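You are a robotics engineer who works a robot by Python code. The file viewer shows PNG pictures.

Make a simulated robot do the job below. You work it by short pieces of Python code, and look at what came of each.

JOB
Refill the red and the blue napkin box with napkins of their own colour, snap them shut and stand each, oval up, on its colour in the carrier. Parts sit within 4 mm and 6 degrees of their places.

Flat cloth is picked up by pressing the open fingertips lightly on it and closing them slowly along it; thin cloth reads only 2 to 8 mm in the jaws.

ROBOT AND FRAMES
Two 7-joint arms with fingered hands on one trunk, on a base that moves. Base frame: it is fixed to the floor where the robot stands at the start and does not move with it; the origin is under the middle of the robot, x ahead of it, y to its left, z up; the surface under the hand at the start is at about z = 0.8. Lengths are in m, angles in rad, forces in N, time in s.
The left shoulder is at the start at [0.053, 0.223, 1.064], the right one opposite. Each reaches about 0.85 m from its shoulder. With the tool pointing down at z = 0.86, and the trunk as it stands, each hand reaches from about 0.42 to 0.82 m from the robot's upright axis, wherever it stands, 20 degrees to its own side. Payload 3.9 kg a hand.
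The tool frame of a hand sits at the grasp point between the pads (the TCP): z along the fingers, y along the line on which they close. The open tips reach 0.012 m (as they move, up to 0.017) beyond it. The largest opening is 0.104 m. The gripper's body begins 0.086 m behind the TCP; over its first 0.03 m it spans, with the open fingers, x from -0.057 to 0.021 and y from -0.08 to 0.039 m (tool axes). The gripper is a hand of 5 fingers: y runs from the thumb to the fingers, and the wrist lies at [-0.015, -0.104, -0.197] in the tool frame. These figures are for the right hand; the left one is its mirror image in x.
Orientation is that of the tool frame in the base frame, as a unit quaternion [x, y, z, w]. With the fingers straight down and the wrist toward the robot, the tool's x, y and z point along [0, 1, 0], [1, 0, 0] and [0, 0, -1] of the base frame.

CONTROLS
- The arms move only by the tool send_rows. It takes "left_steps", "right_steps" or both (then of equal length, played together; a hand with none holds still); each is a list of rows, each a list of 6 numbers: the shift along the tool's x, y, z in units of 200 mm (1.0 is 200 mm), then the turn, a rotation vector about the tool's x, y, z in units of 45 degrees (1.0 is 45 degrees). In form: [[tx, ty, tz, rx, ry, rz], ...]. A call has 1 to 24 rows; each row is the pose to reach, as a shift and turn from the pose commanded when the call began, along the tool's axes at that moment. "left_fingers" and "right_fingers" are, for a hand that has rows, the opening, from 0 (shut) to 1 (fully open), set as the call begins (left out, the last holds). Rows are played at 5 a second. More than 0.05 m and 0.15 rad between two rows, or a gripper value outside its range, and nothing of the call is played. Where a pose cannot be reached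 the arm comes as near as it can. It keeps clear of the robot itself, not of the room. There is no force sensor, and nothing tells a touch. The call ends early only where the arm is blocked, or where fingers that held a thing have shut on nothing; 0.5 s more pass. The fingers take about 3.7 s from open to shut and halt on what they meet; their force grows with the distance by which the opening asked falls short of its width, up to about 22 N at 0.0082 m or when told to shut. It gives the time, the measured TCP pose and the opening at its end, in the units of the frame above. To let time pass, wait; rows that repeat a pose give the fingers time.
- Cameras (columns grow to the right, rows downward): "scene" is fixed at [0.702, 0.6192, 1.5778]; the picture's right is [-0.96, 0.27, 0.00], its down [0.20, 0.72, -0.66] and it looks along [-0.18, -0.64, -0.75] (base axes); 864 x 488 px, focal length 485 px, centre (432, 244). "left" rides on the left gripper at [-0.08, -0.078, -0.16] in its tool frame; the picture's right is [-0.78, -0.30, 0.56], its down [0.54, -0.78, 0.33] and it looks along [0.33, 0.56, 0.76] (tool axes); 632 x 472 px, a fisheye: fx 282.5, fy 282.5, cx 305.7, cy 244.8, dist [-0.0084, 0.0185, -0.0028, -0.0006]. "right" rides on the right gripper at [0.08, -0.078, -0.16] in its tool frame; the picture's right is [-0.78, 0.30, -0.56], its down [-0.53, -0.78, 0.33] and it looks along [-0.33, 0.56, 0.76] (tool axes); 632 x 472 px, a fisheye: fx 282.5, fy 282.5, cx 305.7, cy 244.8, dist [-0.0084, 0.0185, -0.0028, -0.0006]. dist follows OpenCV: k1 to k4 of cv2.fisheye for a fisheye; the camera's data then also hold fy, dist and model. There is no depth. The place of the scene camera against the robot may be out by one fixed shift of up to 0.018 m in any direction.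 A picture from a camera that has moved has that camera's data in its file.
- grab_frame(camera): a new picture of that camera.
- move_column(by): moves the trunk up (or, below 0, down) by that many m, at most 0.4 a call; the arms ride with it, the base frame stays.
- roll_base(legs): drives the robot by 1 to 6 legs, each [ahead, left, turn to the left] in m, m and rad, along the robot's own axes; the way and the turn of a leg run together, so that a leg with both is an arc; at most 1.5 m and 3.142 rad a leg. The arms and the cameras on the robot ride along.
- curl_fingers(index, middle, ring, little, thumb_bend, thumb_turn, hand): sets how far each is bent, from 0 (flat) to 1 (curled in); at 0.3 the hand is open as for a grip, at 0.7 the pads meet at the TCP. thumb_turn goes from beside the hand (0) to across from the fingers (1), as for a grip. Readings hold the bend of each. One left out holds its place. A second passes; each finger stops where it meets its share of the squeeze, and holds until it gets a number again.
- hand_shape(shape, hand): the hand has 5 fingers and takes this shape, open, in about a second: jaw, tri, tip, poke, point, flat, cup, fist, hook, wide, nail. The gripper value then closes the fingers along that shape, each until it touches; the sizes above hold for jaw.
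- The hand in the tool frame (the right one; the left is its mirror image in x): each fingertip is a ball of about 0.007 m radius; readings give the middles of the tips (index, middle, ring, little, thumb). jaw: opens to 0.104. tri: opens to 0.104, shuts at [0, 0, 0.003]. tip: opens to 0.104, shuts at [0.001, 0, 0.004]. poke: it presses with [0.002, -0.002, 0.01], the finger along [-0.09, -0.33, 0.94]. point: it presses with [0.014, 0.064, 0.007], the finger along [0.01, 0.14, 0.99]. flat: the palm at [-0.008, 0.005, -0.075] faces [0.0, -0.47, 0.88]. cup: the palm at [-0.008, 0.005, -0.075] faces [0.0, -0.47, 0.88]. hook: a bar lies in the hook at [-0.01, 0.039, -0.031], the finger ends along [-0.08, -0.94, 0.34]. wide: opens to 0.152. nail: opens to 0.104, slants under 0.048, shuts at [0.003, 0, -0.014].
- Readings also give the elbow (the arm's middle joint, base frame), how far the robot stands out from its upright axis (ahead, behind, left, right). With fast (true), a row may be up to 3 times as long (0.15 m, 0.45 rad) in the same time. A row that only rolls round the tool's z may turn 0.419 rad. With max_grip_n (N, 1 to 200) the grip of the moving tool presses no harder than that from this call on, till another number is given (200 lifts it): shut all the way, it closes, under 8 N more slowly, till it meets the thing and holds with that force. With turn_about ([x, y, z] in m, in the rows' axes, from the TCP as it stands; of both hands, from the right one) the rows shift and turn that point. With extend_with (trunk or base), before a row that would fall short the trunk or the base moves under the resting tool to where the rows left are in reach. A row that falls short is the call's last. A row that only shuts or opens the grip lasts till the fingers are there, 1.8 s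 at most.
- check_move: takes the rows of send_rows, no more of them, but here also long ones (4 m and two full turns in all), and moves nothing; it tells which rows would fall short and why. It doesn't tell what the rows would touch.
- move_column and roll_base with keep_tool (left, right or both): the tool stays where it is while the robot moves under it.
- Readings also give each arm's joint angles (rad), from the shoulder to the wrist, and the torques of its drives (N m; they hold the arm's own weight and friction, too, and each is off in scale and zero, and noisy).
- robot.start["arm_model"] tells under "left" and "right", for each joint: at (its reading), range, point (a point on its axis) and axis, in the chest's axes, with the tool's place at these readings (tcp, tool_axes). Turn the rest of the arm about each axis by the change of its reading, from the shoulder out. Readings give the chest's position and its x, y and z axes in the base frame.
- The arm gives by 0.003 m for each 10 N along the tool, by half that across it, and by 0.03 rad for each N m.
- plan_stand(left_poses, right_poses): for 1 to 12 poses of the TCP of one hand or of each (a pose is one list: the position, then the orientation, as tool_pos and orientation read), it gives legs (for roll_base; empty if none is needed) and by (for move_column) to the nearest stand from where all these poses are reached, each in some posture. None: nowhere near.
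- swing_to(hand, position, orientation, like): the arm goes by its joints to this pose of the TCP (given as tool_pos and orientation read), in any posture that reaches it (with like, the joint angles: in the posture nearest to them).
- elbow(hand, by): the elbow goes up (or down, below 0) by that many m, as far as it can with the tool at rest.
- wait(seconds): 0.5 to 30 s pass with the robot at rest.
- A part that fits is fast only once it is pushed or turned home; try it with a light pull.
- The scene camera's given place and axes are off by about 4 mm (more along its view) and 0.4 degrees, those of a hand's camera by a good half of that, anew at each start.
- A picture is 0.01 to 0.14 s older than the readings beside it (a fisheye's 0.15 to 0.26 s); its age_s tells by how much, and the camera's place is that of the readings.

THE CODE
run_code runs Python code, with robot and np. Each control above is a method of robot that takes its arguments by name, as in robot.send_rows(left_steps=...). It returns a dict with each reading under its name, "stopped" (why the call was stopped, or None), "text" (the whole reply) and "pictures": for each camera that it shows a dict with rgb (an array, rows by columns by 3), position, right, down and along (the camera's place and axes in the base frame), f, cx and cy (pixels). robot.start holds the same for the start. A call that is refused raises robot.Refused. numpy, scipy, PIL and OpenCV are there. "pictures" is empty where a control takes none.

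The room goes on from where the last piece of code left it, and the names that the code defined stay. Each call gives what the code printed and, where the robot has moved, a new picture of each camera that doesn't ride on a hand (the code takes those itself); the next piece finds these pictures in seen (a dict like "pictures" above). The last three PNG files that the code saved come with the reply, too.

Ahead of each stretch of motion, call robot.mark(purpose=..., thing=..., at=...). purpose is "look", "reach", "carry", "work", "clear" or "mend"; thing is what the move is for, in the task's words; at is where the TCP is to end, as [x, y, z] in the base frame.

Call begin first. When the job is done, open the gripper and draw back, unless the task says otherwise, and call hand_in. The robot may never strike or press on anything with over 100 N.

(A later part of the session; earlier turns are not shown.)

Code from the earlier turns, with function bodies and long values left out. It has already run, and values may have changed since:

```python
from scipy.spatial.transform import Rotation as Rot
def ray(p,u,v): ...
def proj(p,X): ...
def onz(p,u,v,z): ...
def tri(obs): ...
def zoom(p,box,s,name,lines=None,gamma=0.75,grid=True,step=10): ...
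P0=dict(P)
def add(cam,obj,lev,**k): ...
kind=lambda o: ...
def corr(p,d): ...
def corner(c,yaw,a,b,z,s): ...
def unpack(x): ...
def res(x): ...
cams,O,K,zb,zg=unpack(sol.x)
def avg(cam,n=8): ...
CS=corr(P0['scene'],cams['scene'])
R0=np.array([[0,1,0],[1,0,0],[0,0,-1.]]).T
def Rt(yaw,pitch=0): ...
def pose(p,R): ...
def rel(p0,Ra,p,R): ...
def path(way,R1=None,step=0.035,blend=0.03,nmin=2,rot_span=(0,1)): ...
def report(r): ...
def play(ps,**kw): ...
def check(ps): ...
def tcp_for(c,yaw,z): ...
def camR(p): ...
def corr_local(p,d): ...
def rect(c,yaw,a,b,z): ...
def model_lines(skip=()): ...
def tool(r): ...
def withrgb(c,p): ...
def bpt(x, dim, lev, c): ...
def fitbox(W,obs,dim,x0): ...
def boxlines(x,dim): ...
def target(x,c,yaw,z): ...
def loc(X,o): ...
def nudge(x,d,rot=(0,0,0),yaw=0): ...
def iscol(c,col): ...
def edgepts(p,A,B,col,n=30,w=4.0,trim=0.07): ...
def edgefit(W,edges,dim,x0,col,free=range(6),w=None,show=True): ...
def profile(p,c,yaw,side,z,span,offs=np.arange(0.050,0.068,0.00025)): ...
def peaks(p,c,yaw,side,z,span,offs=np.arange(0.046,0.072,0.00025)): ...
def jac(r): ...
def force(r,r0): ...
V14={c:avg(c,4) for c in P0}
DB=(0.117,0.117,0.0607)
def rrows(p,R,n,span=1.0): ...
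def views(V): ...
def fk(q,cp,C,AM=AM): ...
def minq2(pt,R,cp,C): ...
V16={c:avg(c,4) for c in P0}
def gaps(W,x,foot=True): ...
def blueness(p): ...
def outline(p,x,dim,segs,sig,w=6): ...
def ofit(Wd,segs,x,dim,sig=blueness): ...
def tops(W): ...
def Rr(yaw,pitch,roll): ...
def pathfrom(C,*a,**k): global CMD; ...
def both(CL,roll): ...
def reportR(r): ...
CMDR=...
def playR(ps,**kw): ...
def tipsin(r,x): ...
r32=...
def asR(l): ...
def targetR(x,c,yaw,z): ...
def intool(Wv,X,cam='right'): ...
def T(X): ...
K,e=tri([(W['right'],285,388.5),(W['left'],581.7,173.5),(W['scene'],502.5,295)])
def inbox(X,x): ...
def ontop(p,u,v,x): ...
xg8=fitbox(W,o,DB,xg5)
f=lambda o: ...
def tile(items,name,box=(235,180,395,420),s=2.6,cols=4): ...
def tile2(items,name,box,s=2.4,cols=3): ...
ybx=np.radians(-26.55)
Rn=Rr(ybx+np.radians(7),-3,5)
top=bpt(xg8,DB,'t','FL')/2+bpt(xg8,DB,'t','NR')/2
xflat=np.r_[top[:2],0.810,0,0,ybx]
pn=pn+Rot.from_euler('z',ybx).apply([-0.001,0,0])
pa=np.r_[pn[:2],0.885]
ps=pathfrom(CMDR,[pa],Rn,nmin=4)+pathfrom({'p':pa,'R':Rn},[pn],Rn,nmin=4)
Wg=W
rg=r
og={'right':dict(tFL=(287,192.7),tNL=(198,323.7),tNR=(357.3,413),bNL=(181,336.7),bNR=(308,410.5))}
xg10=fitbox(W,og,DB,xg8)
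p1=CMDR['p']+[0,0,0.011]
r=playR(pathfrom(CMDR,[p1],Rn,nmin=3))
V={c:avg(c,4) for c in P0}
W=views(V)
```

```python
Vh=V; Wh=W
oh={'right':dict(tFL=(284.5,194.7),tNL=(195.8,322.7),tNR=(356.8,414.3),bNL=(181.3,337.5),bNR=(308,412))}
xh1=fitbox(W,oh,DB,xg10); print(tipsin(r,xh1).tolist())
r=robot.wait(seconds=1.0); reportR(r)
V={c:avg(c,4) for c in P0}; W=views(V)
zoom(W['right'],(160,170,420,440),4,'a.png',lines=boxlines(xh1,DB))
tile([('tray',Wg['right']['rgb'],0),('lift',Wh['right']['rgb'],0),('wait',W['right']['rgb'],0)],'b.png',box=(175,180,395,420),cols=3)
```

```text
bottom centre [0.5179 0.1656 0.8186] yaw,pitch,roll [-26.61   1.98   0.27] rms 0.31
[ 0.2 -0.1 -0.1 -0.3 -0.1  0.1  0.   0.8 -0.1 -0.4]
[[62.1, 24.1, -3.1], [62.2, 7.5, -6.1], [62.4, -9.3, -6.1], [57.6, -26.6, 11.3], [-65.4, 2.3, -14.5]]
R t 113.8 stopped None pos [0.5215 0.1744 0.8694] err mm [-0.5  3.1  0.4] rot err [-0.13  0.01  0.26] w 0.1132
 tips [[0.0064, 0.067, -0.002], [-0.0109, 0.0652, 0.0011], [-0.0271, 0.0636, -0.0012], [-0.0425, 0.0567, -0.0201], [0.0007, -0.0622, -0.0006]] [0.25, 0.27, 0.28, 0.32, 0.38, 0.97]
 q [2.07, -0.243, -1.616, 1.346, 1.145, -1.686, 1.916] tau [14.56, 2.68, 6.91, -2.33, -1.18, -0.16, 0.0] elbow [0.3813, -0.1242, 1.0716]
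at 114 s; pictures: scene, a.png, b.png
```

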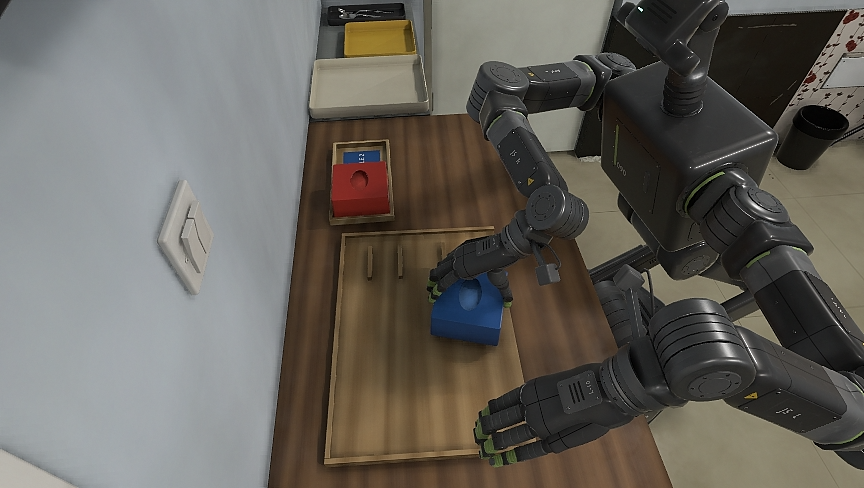

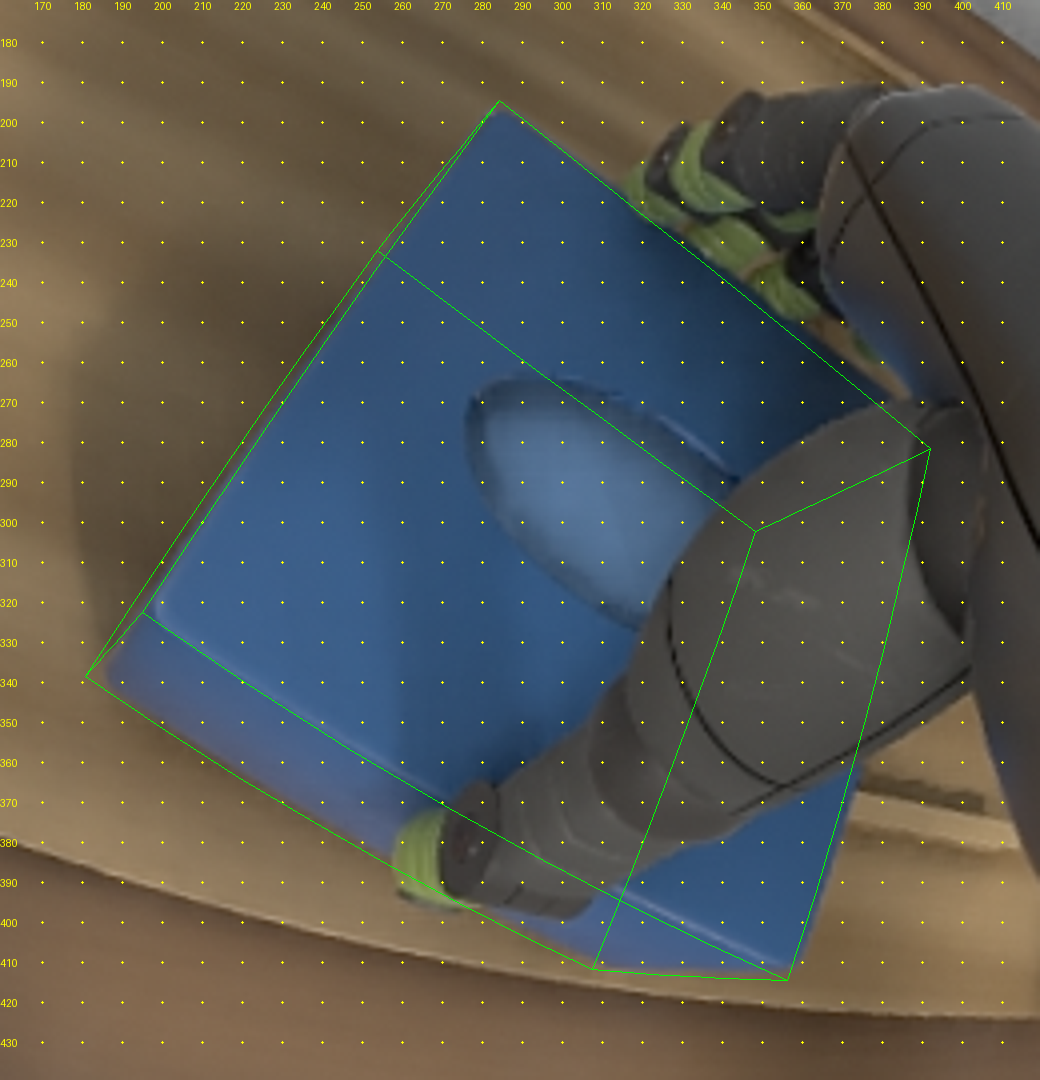

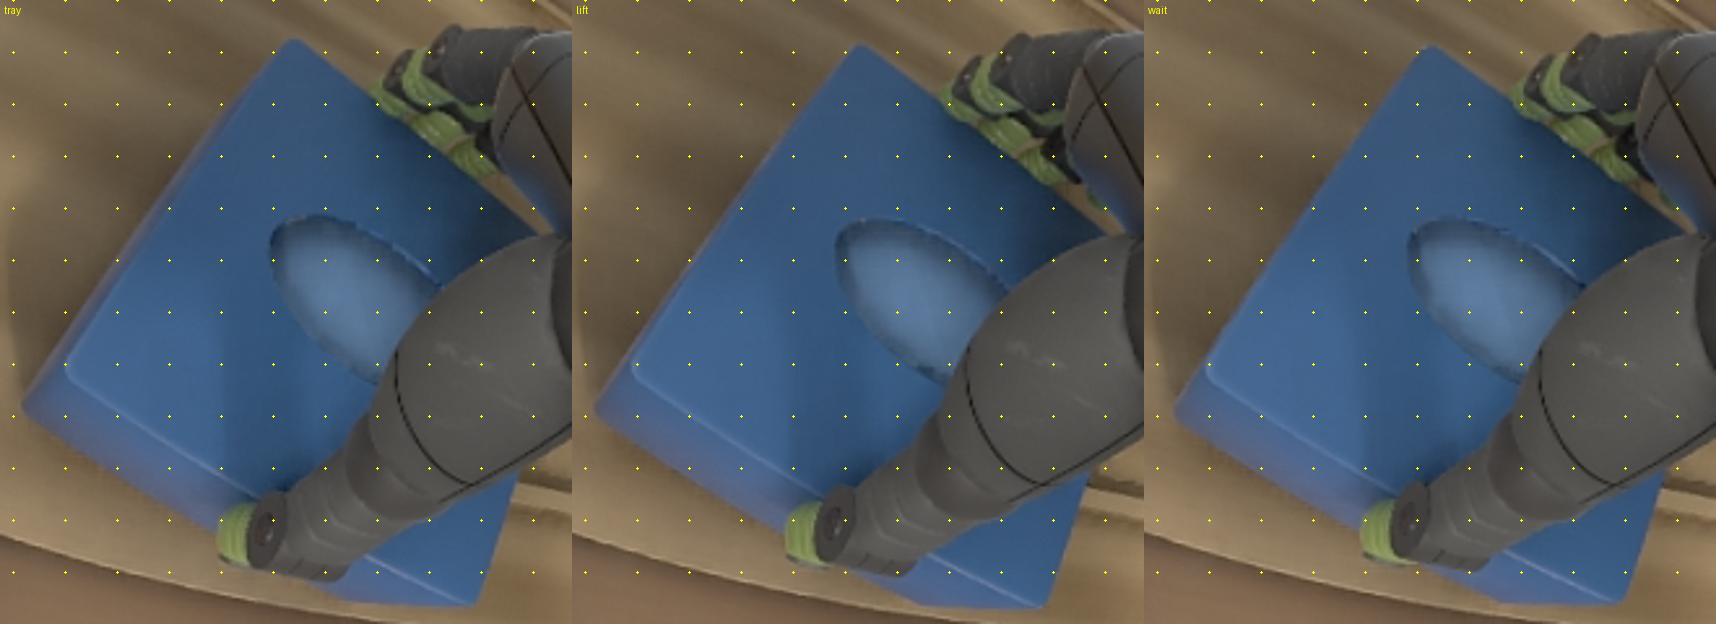

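```python
Ww=W
ow={'right':dict(tFL=(284.3,195),tNL=(196.5,322.5),tNR=(358.6,412.3),bNL=(184.3,338.3),bNR=(311.5,411))}
xh2=fitbox(W,ow,DB,xh1); print(tipsin(r,xh2).tolist())
# take out the fit's bias (a flat box read pitch 1.35, roll 1.67), turning about the top centre
Rbias=Rot.from_euler('ZYX',[0,1.35,1.67],degrees=True)
def unbias(x):
    Rx=Rot.from_rotvec(x[3:]); t=x[:3]+Rx.apply([0,0,DB[2]]); Ru=Rx*Rbias.inv()
    return np.r_[t-Ru.apply([0,0,DB[2]]),Ru.as_rotvec()]
xu=unbias(xh2); print(xu[:3],Rot.from_rotvec(xu[3:]).as_euler('ZYX',degrees=True))
p,R=targetR(xu,[0.520,0.163],O['bl'][2],0.823); print(p,Rot.from_matrix(R@R0.T).as_euler('ZYX',degrees=True))
pe,Re=targetR(xu,O['bl'],O['bl'][2],0.809)
ps=pathfrom(CMDR,[p],R,nmin=5)
ck=robot.check_move(right_steps=[rel(CMDR['p'],CMDR['R'],*a) for a in ps+[(np.array([0.5,-0.1,0.89]),R),(np.array([0.49,-0.29,0.89]),R),(pe+[0,0,0.025],R),(pe,R)]])['text']; print(ck)
if ck.startswith('every'):
    robot.mark(purpose='carry',thing='blue napkin box',at=[float(v) for v in pe])
    r=playR(ps)
V={c:avg(c,4) for c in P0}; W=views(V)
zoom(W['right'],(160,170,420,440),4,'a.png')
tile([('lift',Wh['right']['rgb'],0),('wait',Ww['right']['rgb'],0),('turn',W['right']['rgb'],0)],'b.png',box=(175,180,395,420),cols=3)
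```

```text
bottom centre [0.5188 0.1628 0.8182] yaw,pitch,roll [-26.41   1.5   -1.39] rms 0.26
[-0.  -0.   0.  -0.3  0.1  0.3  0.1  0.5 -0.2 -0.5]
[[61.2, 24.6, -1.2], [61.9, 7.7, -6.3], [62.3, -8.7, -5.8], [56.2, -26.9, 10.7], [-65.7, 3.4, -13.8]]
[0.5193 0.1606 0.8183] [-26.3414   0.1551  -3.0545]
[0.5189 0.1715 0.8742] [-2.9745 -3.5107  8.0203]
every row is in reach
right fingertips at the last pose, as now bent (base frame): [[0.699, -0.309, 0.868], [0.696, -0.326, 0.862], [0.694, -0.342, 0.862], [0.686, -0.36, 0.878], [0.57, -0.307, 0.857]]
R t 115.3 stopped None pos [0.52   0.1738 0.8752] err mm [1.1 2.3 1. ] rot err [ 0.03 -0.02  0.04] w 0.1132
 tips [[0.0059, 0.0655, -0.0014], [-0.0104, 0.0636, 0.0002], [-0.0268, 0.0618, -0.0013], [-0.0425, 0.0567, -0.0201], [-0.0001, -0.0624, -0.0002]] [0.26, 0.27, 0.28, 0.32, 0.38, 0.97]
 q [2.065, -0.101, -1.6, 1.529, 1.093, -1.491, 1.763] tau [15.4, 2.74, 8.04, -2.38, -1.16, 0.06, -0.05] elbow [0.3968, -0.1714, 1.0692]
at 115 s; pictures: scene, a.png, b.png
```

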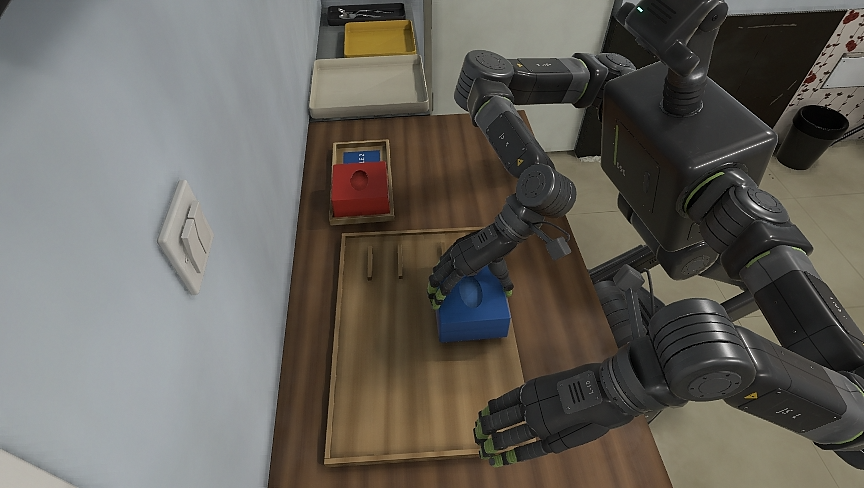

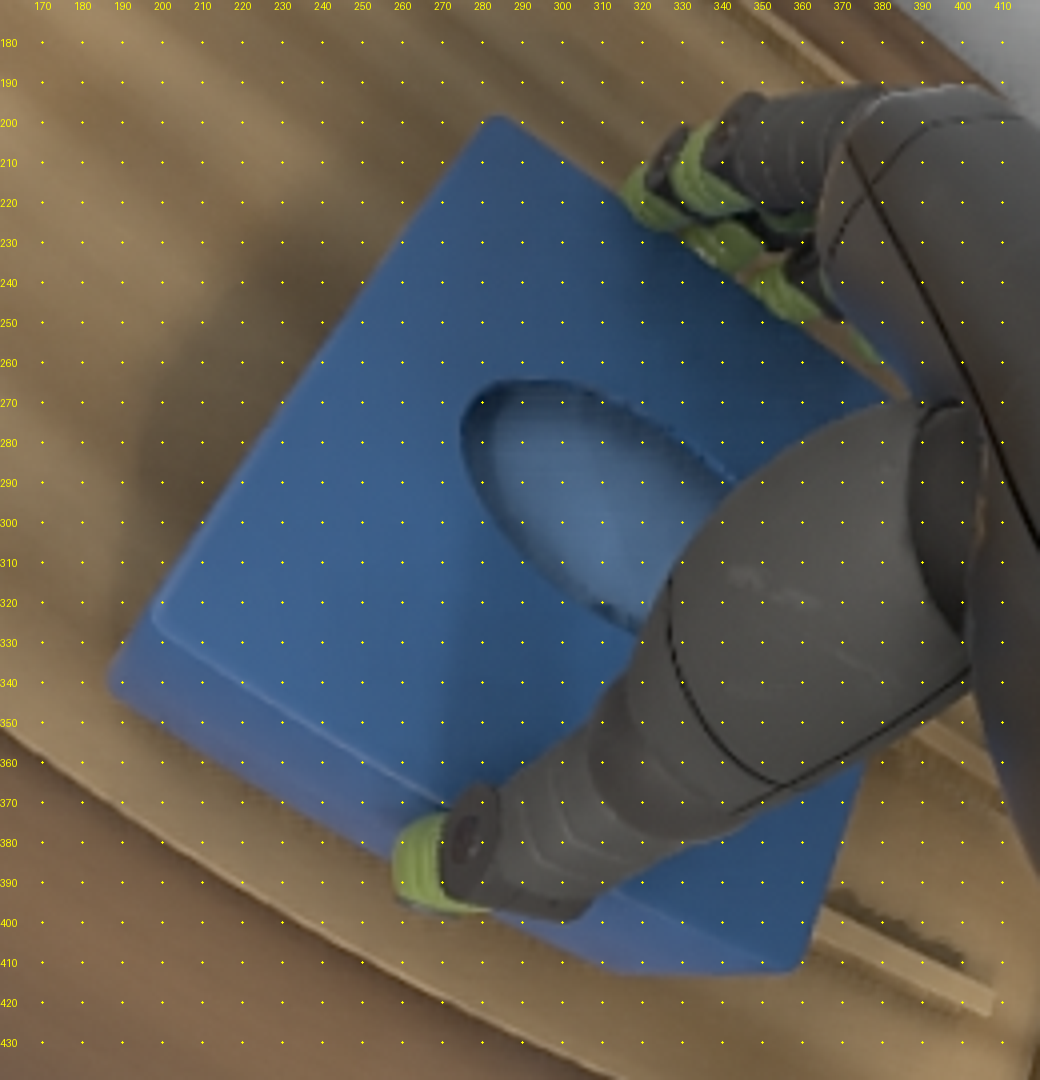

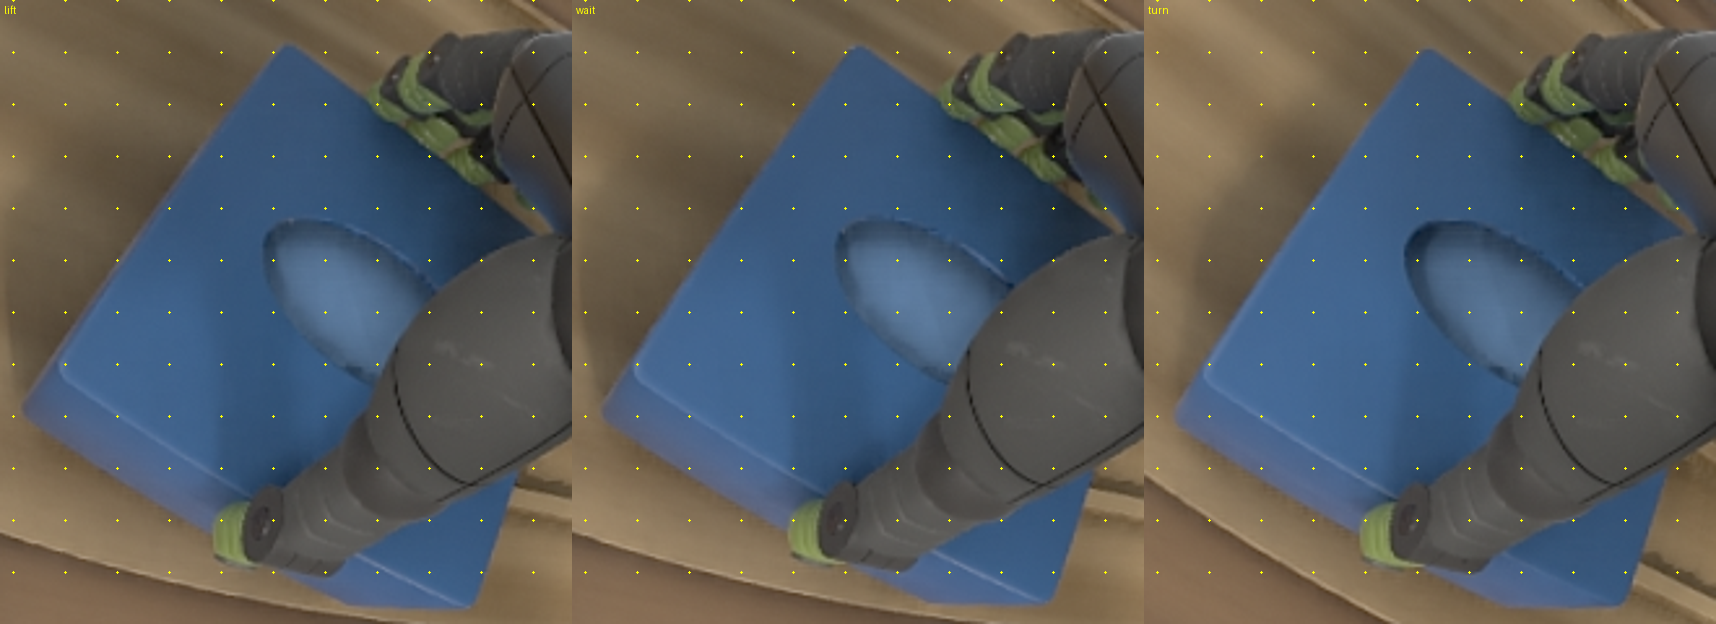

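```python
Wt=W
ot={'right':dict(tFL=(283,196.5),tNL=(195.7,324.7),tNR=(359.2,412.8),bNL=(184.6,341),bNR=(312,412.3))}
xh3=fitbox(W,ot,DB,np.r_[0.52,0.163,0.823,0,0,-0.167]); print(tipsin(r,xh3).tolist())
Rh=Rot.from_matrix(Rot.from_quat(r['right_orientation']).as_matrix()@R0.T)
print('hand in box ypr',(Rot.from_rotvec(xh3[3:]).inv()*Rh).as_euler('ZYX',degrees=True).round(1))
Rh=Rot.from_matrix(Rot.from_quat(rg['right_orientation']).as_matrix()@R0.T)
for xx in [xg10,xh1,xh2]: print('  earlier',(Rot.from_rotvec(xx[3:]).inv()*Rh).as_euler('ZYX',degrees=True).round(1))
tile([('tray',Wg['right']['rgb'],0),('lift',Wh['right']['rgb'],0),('wait',Ww['right']['rgb'],0),('turn',W['right']['rgb'],0),('L V14',V14['left']['rgb'],1),('L V16',V16['left']['rgb'],1)],'b.png',box=(300,185,395,275),s=6,cols=3)
zoom(W['left'],(470,70,630,240),6,'c.png')
zoom(W['scene'],(410,255,530,360),9,'a.png')
```

```text
bottom centre [0.52   0.1644 0.8235] yaw,pitch,roll [-9.52  1.47  1.29] rms 0.3
[-0.2  0.1  0.2 -0.3 -0.   0.6 -0.1  0.1  0.1 -0.5]
[[61.1, 23.7, -1.7], [61.4, 7.6, -5.3], [61.5, -9.0, -5.9], [57.2, -27.3, 10.5], [-64.7, 3.0, -14.4]]
hand in box ypr [ 6.7 -4.8  6.6]
  earlier [ 7.  -4.2  3. ]
  earlier [ 7.4 -5.   4.4]
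  earlier [ 7.  -4.7  6.1]
at 115 s; pictures: b.png, c.png, a.png
```

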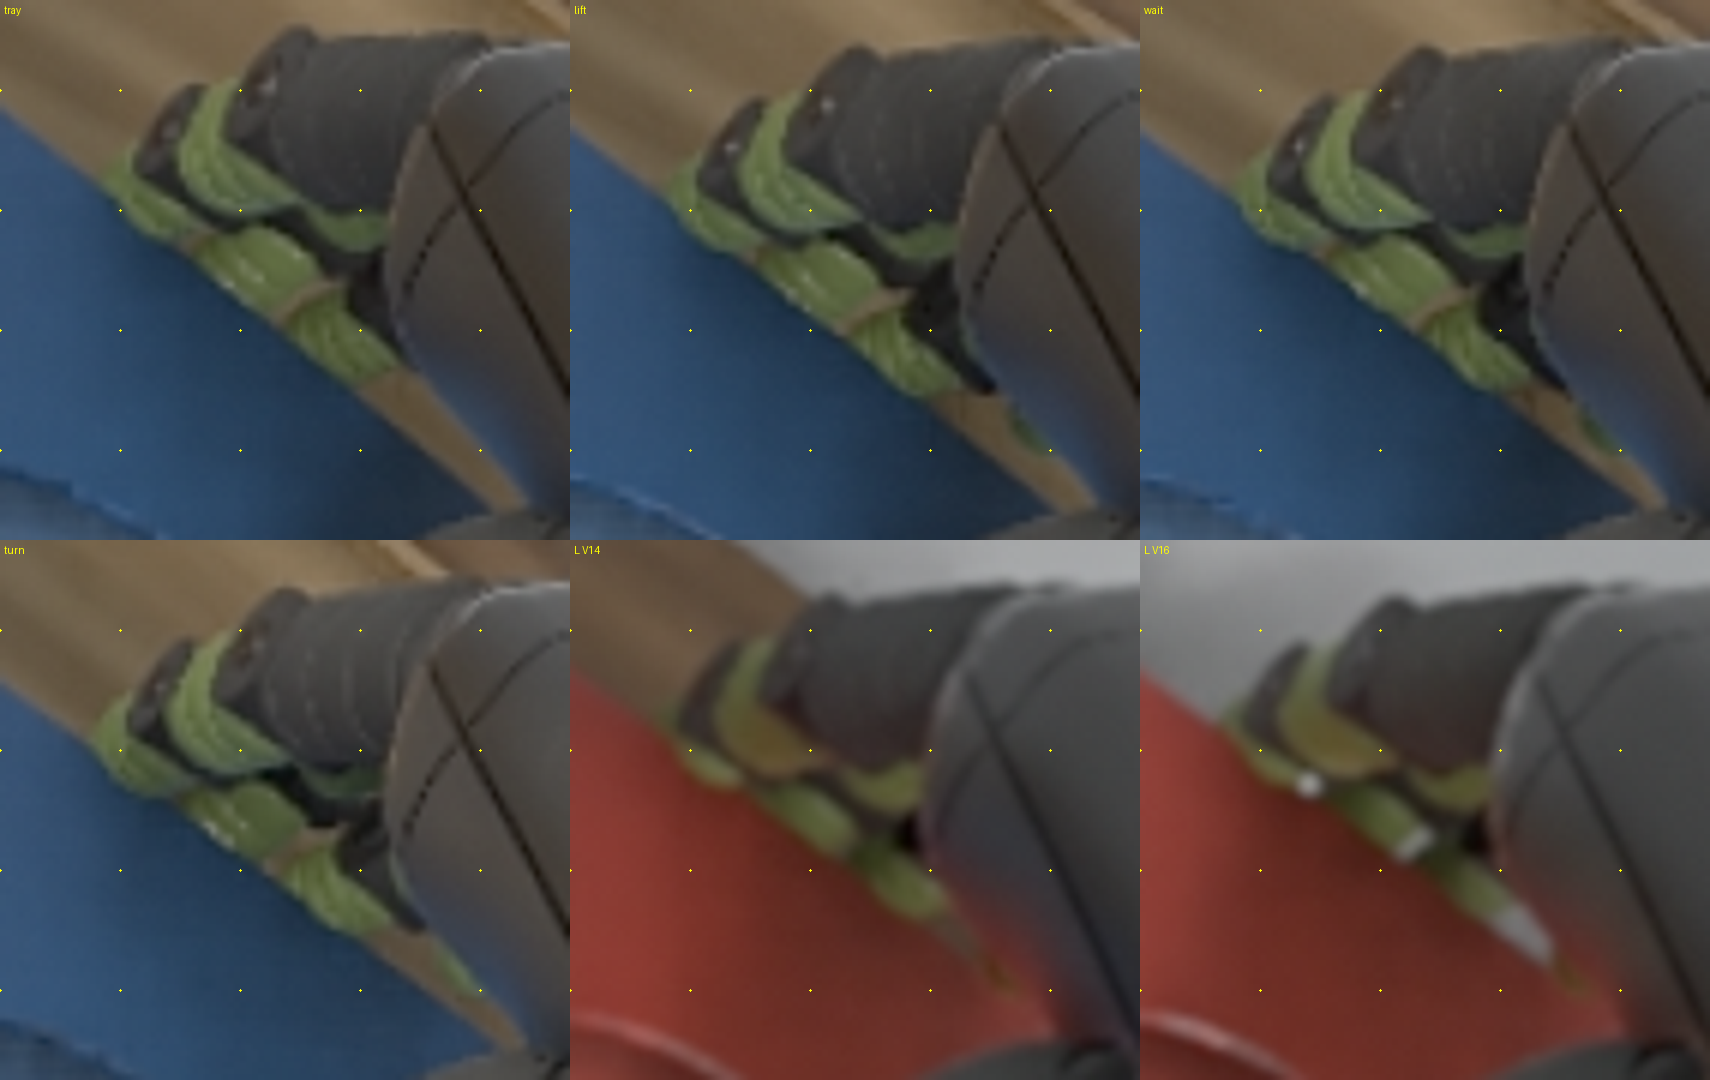

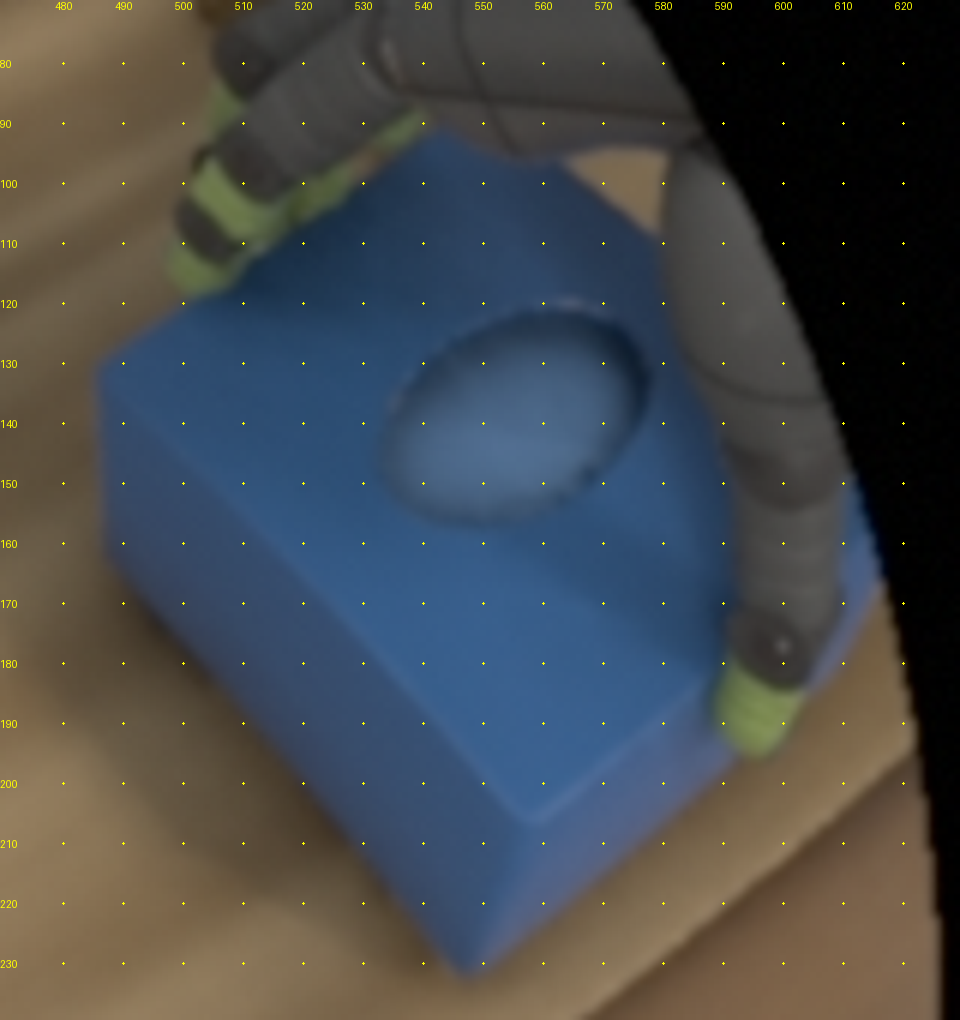

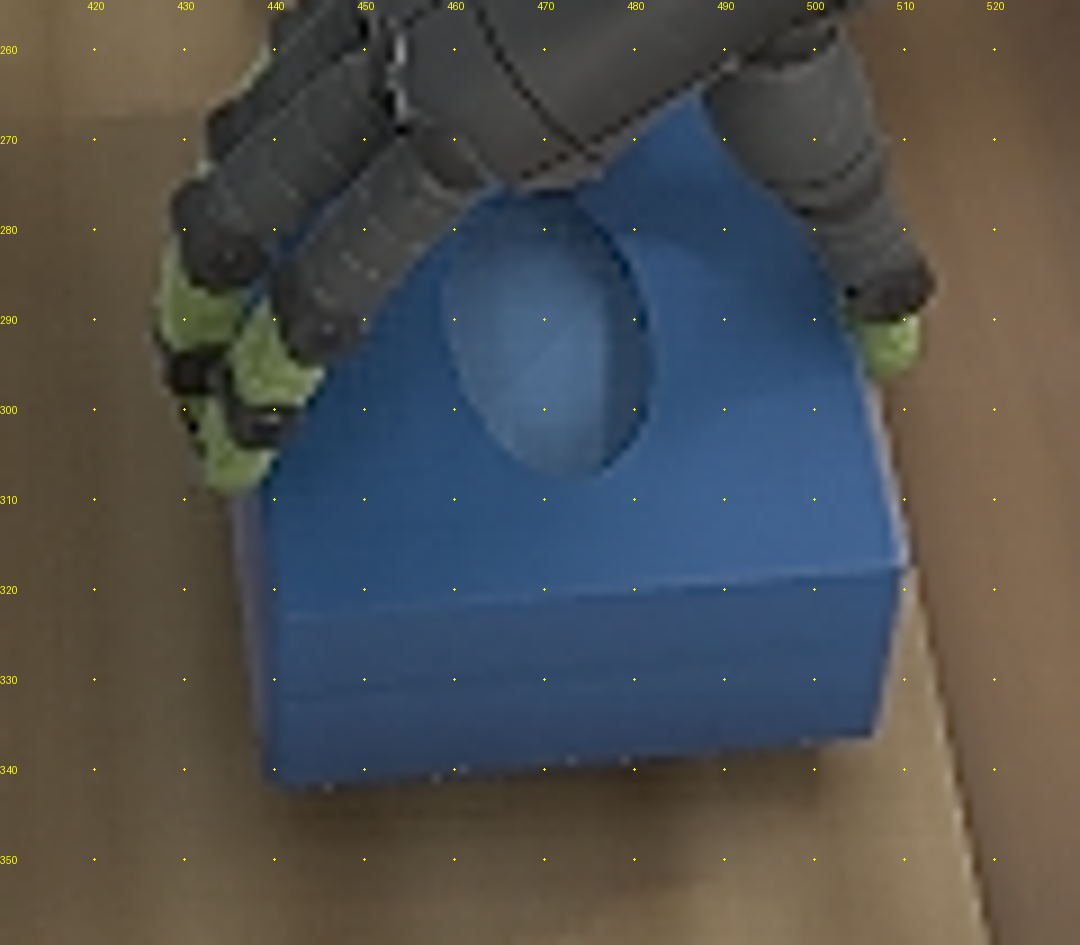

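```python
xu=unbias(xh3); print(xu[:3],Rot.from_rotvec(xu[3:]).as_euler('ZYX',degrees=True))
Rc=Rot.from_euler('z',O['bl'][2])
pe,Re=targetR(xu,O['bl'],O['bl'][2],0.809)
zc=pe[2]+0.029
B=np.r_[(pe+Rc.apply([-0.145,-0.004,0]))[:2],zc]
A0=np.r_[CMDR['p'][:2]+[0,-0.004],zc]
ps=pathfrom(CMDR,[A0,B],Re,step=0.036,blend=0.01); print(len(ps),[a[0].round(3).tolist() for a in ps[:4]],B)
print('rail ends from box',[inbox(onz(CS,*uv,0.825),xu) for uv in [(445.3,272.3),(475.7,271.3)]])
ck=robot.check_move(right_steps=[rel(CMDR['p'],CMDR['R'],*a) for a in ps])['text']; print(ck)
if ck.startswith('every'):
    robot.mark(purpose='carry',thing='blue napkin box',at=[float(v) for v in pe])
    r=playR([(CMDR['p']+[0,0,0.005],CMDR['R'])]+ps)
V={c:avg(c,4) for c in P0}; W=views(V)
zoom(W['right'],(130,90,480,440),3,'a.png')
tile([('turn',Wt['right']['rgb'],0),('now',W['right']['rgb'],0)],'b.png',box=(175,180,395,420),s=3.5,cols=2)
```

```text
[0.5211 0.1624 0.8235] [-9.5134  0.118  -0.3819]
18 [[0.519, 0.167, 0.886], [0.518, 0.149, 0.889], [0.516, 0.128, 0.889], [0.514, 0.102, 0.889]] [ 0.4863 -0.2927  0.8888]
rail ends from box [array([ 30.3, -92.6, -59.8]), array([-28.3, -89. , -59.9])]
every row is in reach
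right fingertips at the last pose, as now bent (base frame): [[0.553, -0.289, 0.895], [0.55, -0.305, 0.891], [0.547, -0.321, 0.89], [0.54, -0.34, 0.906], [0.424, -0.288, 0.885]]
R t 120.2 stopped None pos [ 0.4855 -0.2902  0.8896] err mm [-0.8  2.5  0.8] rot err [-0.26  0.08  0.04] w 0.1129
 tips [[0.0057, 0.0648, -0.0012], [-0.0104, 0.0636, 0.0002], [-0.0268, 0.0618, -0.0013], [-0.0425, 0.0567, -0.0201], [-0.0007, -0.0648, -0.0011]] [0.27, 0.28, 0.29, 0.32, 0.38, 0.97]
 q [2.044, 1.379, -1.51, 2.225, 1.283, -1.236, 1.002] tau [7.82, -2.32, 8.0, -1.72, -0.84, 0.74, -0.01] elbow [0.1558, -0.5406, 1.0139]
at 120 s; pictures: scene, a.png, b.png
```

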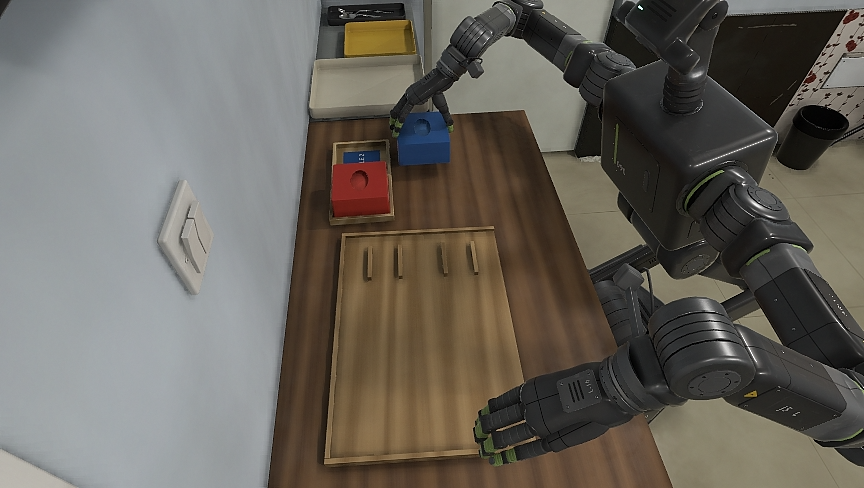

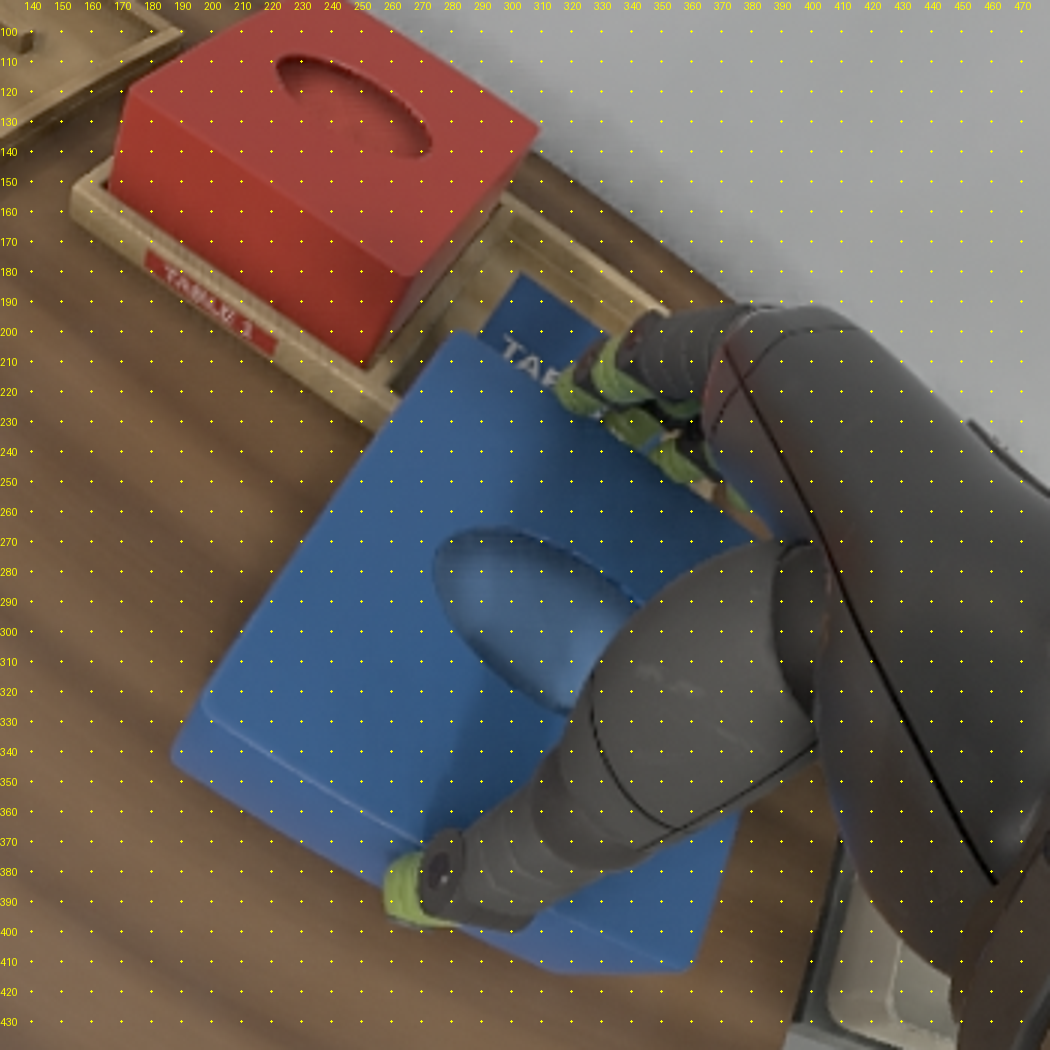

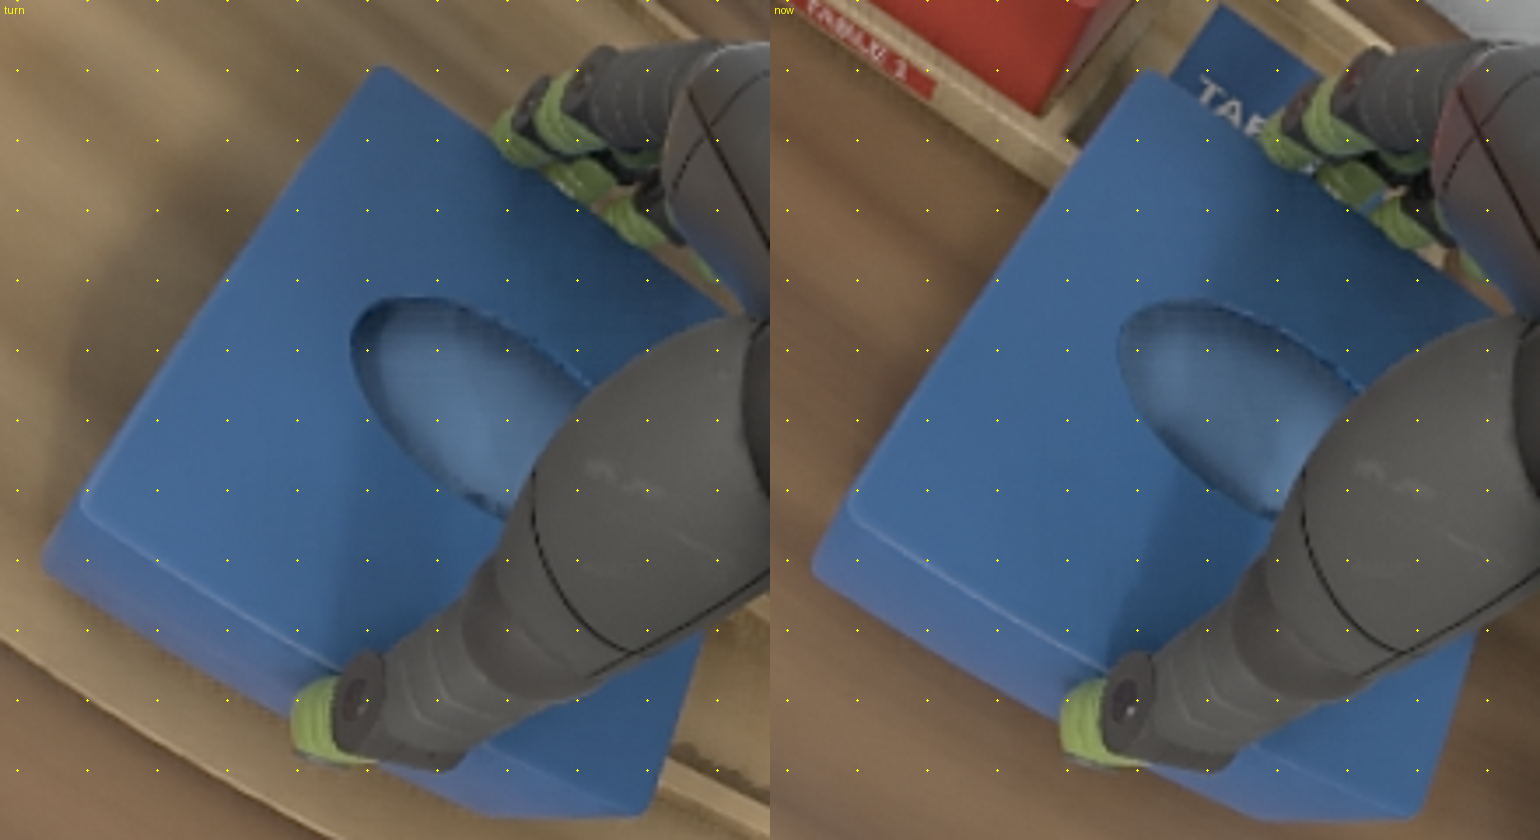

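```python
Wb=W; rb_=r
ob={'right':dict(tFL=(282.2,197.6),tNL=(195,325.5),tNR=(359.6,413.6),bNL=(184.5,342.3),bNR=(313,413.3))}
xh4=fitbox(W,ob,DB,np.r_[0.487,-0.30,0.838,0,0,-0.167]); print(tipsin(r,xh4).tolist())
xu=unbias(xh4); print(xu[:3],Rot.from_rotvec(xu[3:]).as_euler('ZYX',degrees=True),loc(xu[:3],'bl'))
PK=[rect(O['bl'],O['bl'][2],0.122,0.122,0.822)]
print(K if isinstance(K,dict) else 'K overwritten')
zoom(W['right'],(220,120,380,250),7,'a.png',lines=PK,gamma=0.7)
zoom(W['scene'],(320,100,470,230),8,'b.png',lines=PK+boxlines(xu,DB),gamma=0.7)
zoom(W['right'],(220,120,380,250),7,'c.png',gamma=0.7)
```

```text
bottom centre [ 0.4846 -0.3     0.837 ] yaw,pitch,roll [-9.6   1.75  0.67] rms 0.26
[-0.2 -0.   0.2 -0.3  0.1  0.5  0.1  0.2 -0.1 -0.4]
[[60.9, 23.4, -0.4], [61.9, 7.6, -3.9], [62.1, -9.0, -4.7], [57.6, -27.5, 11.5], [-66.4, 2.1, -13.2]]
[ 0.4857 -0.302   0.837 ] [-9.5757  0.4022 -0.996 ] [-147.9   -5.1  837. ]
K overwritten
at 120 s; pictures: a.png, b.png, c.png
```

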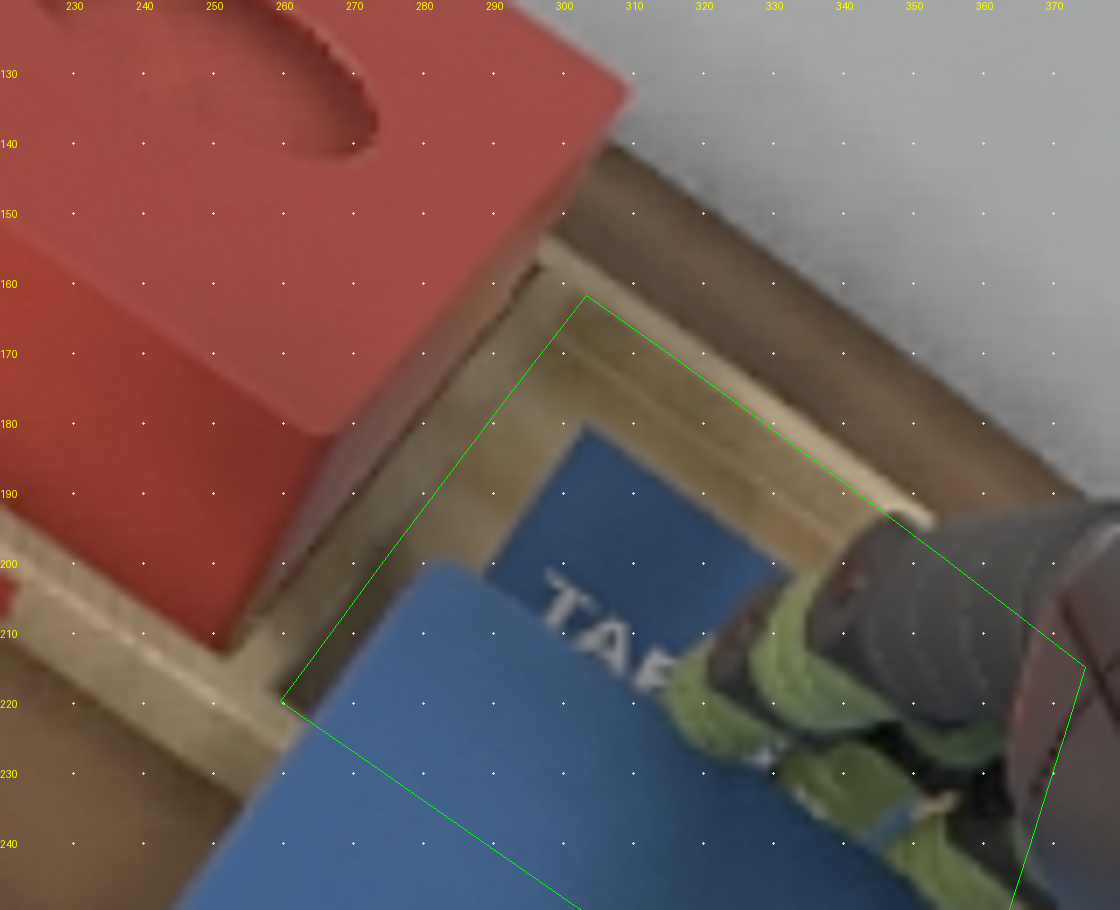

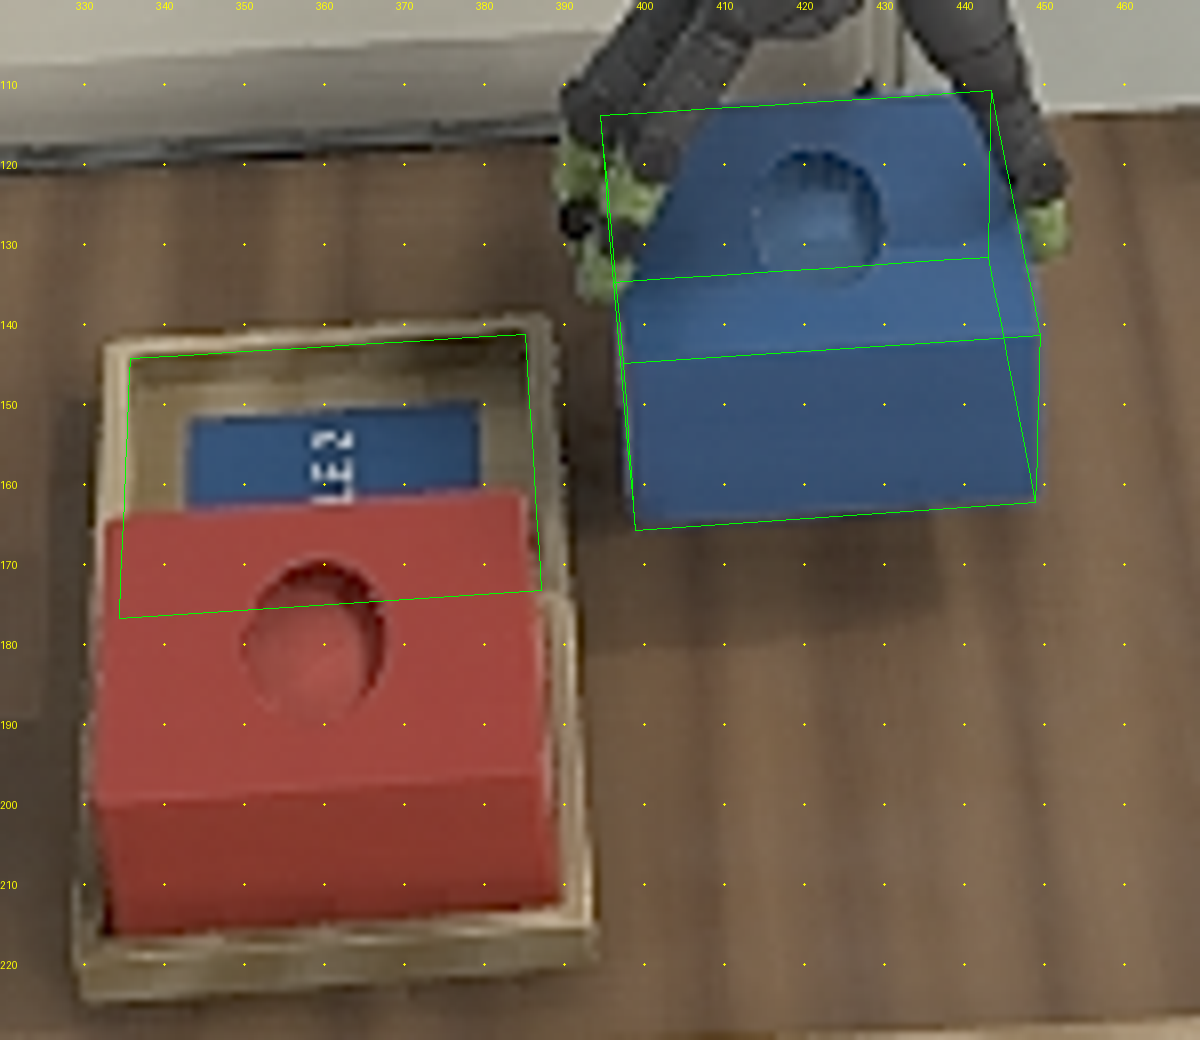

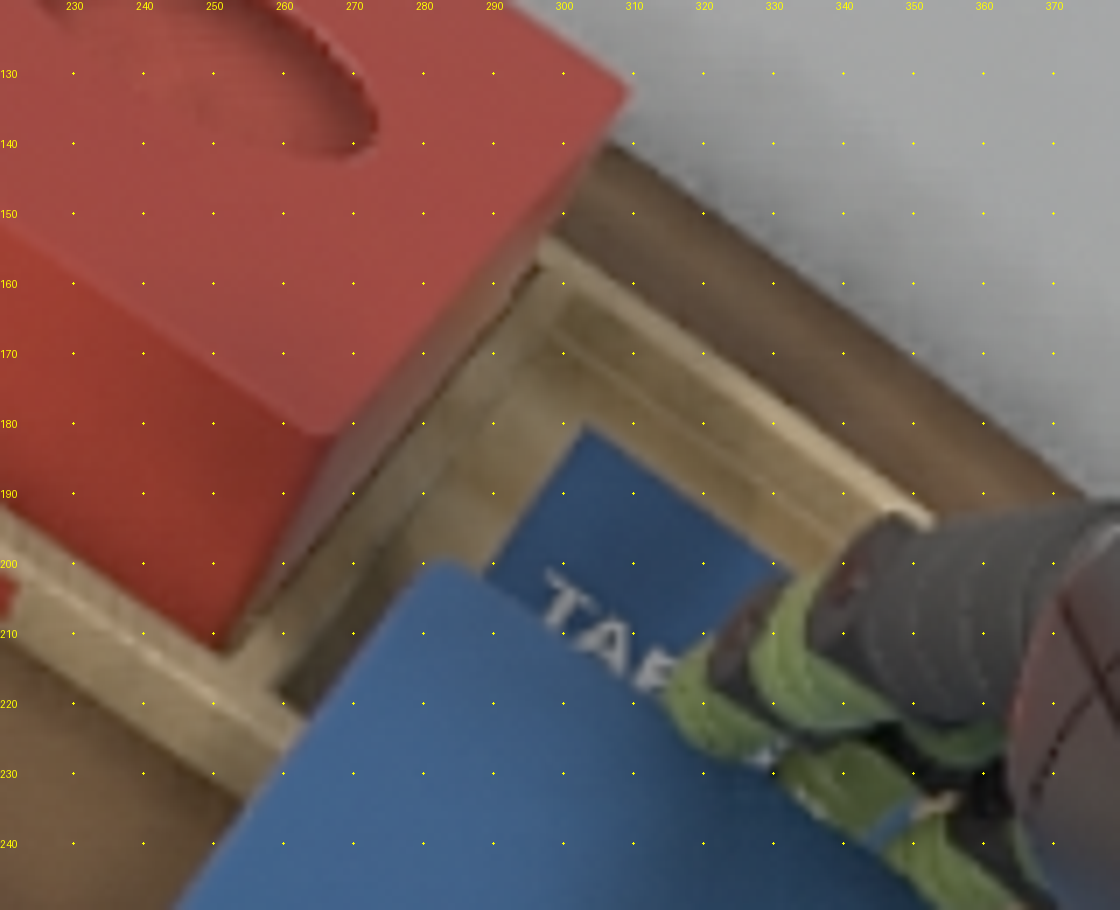

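```python
cp=np.r_[O['bl'][:2],0]+Rc.apply([0.0005,0,0])
ph,Rh_=targetR(xu,cp,O['bl'][2],0.829); print(ph,Rot.from_matrix(Rh_@R0.T).as_euler('ZYX',degrees=True))
ps=pathfrom(CMDR,[ph+Rc.apply([-0.015,-0.001,0.005]),ph],Rh_,step=0.024,blend=0.012,rot_span=(0,0.5))
ck=robot.check_move(right_steps=[rel(CMDR['p'],CMDR['R'],*a) for a in ps])['text']; print(len(ps),ck)
if ck.startswith('every'):
    robot.mark(purpose='carry',thing='blue napkin box',at=[float(v) for v in ph-[0,0,0.02]])
    r=playR(ps)
V={c:avg(c,6) for c in P0}; W=views(V)
zoom(W['right'],(140,160,420,440),4,'a.png',gamma=0.75)
zoom(W['scene'],(315,100,415,200),11,'b.png',gamma=0.75)
zoom(W['left'],(0,0,632,472),2,'c.png')
```

```text
[ 0.633  -0.3133  0.8809] [-3.1576 -4.1831  9.3337]
9 every row is in reach
right fingertips at the last pose, as now bent (base frame): [[0.698, -0.31, 0.888], [0.697, -0.326, 0.884], [0.694, -0.342, 0.883], [0.687, -0.36, 0.899], [0.57, -0.308, 0.878]]
R t 122.4 stopped None pos [ 0.6339 -0.3111  0.8827] err mm [0.9 2.2 1.8] rot err [ 0.11 -0.05  0.21] w 0.1127
 tips [[0.0057, 0.0648, -0.0012], [-0.0111, 0.0644, 0.0021], [-0.0268, 0.0618, -0.0013], [-0.0425, 0.0567, -0.0201], [-0.0007, -0.0648, -0.0011]] [0.27, 0.28, 0.29, 0.32, 0.38, 0.97]
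 q [2.002, 1.075, -1.597, 1.66, 1.328, -1.037, 0.766] tau [13.77, -1.54, 9.03, -1.03, -0.66, 1.03, 0.04] elbow [0.2525, -0.5017, 1.0277]
at 122 s; pictures: scene, a.png, b.png, c.png
```

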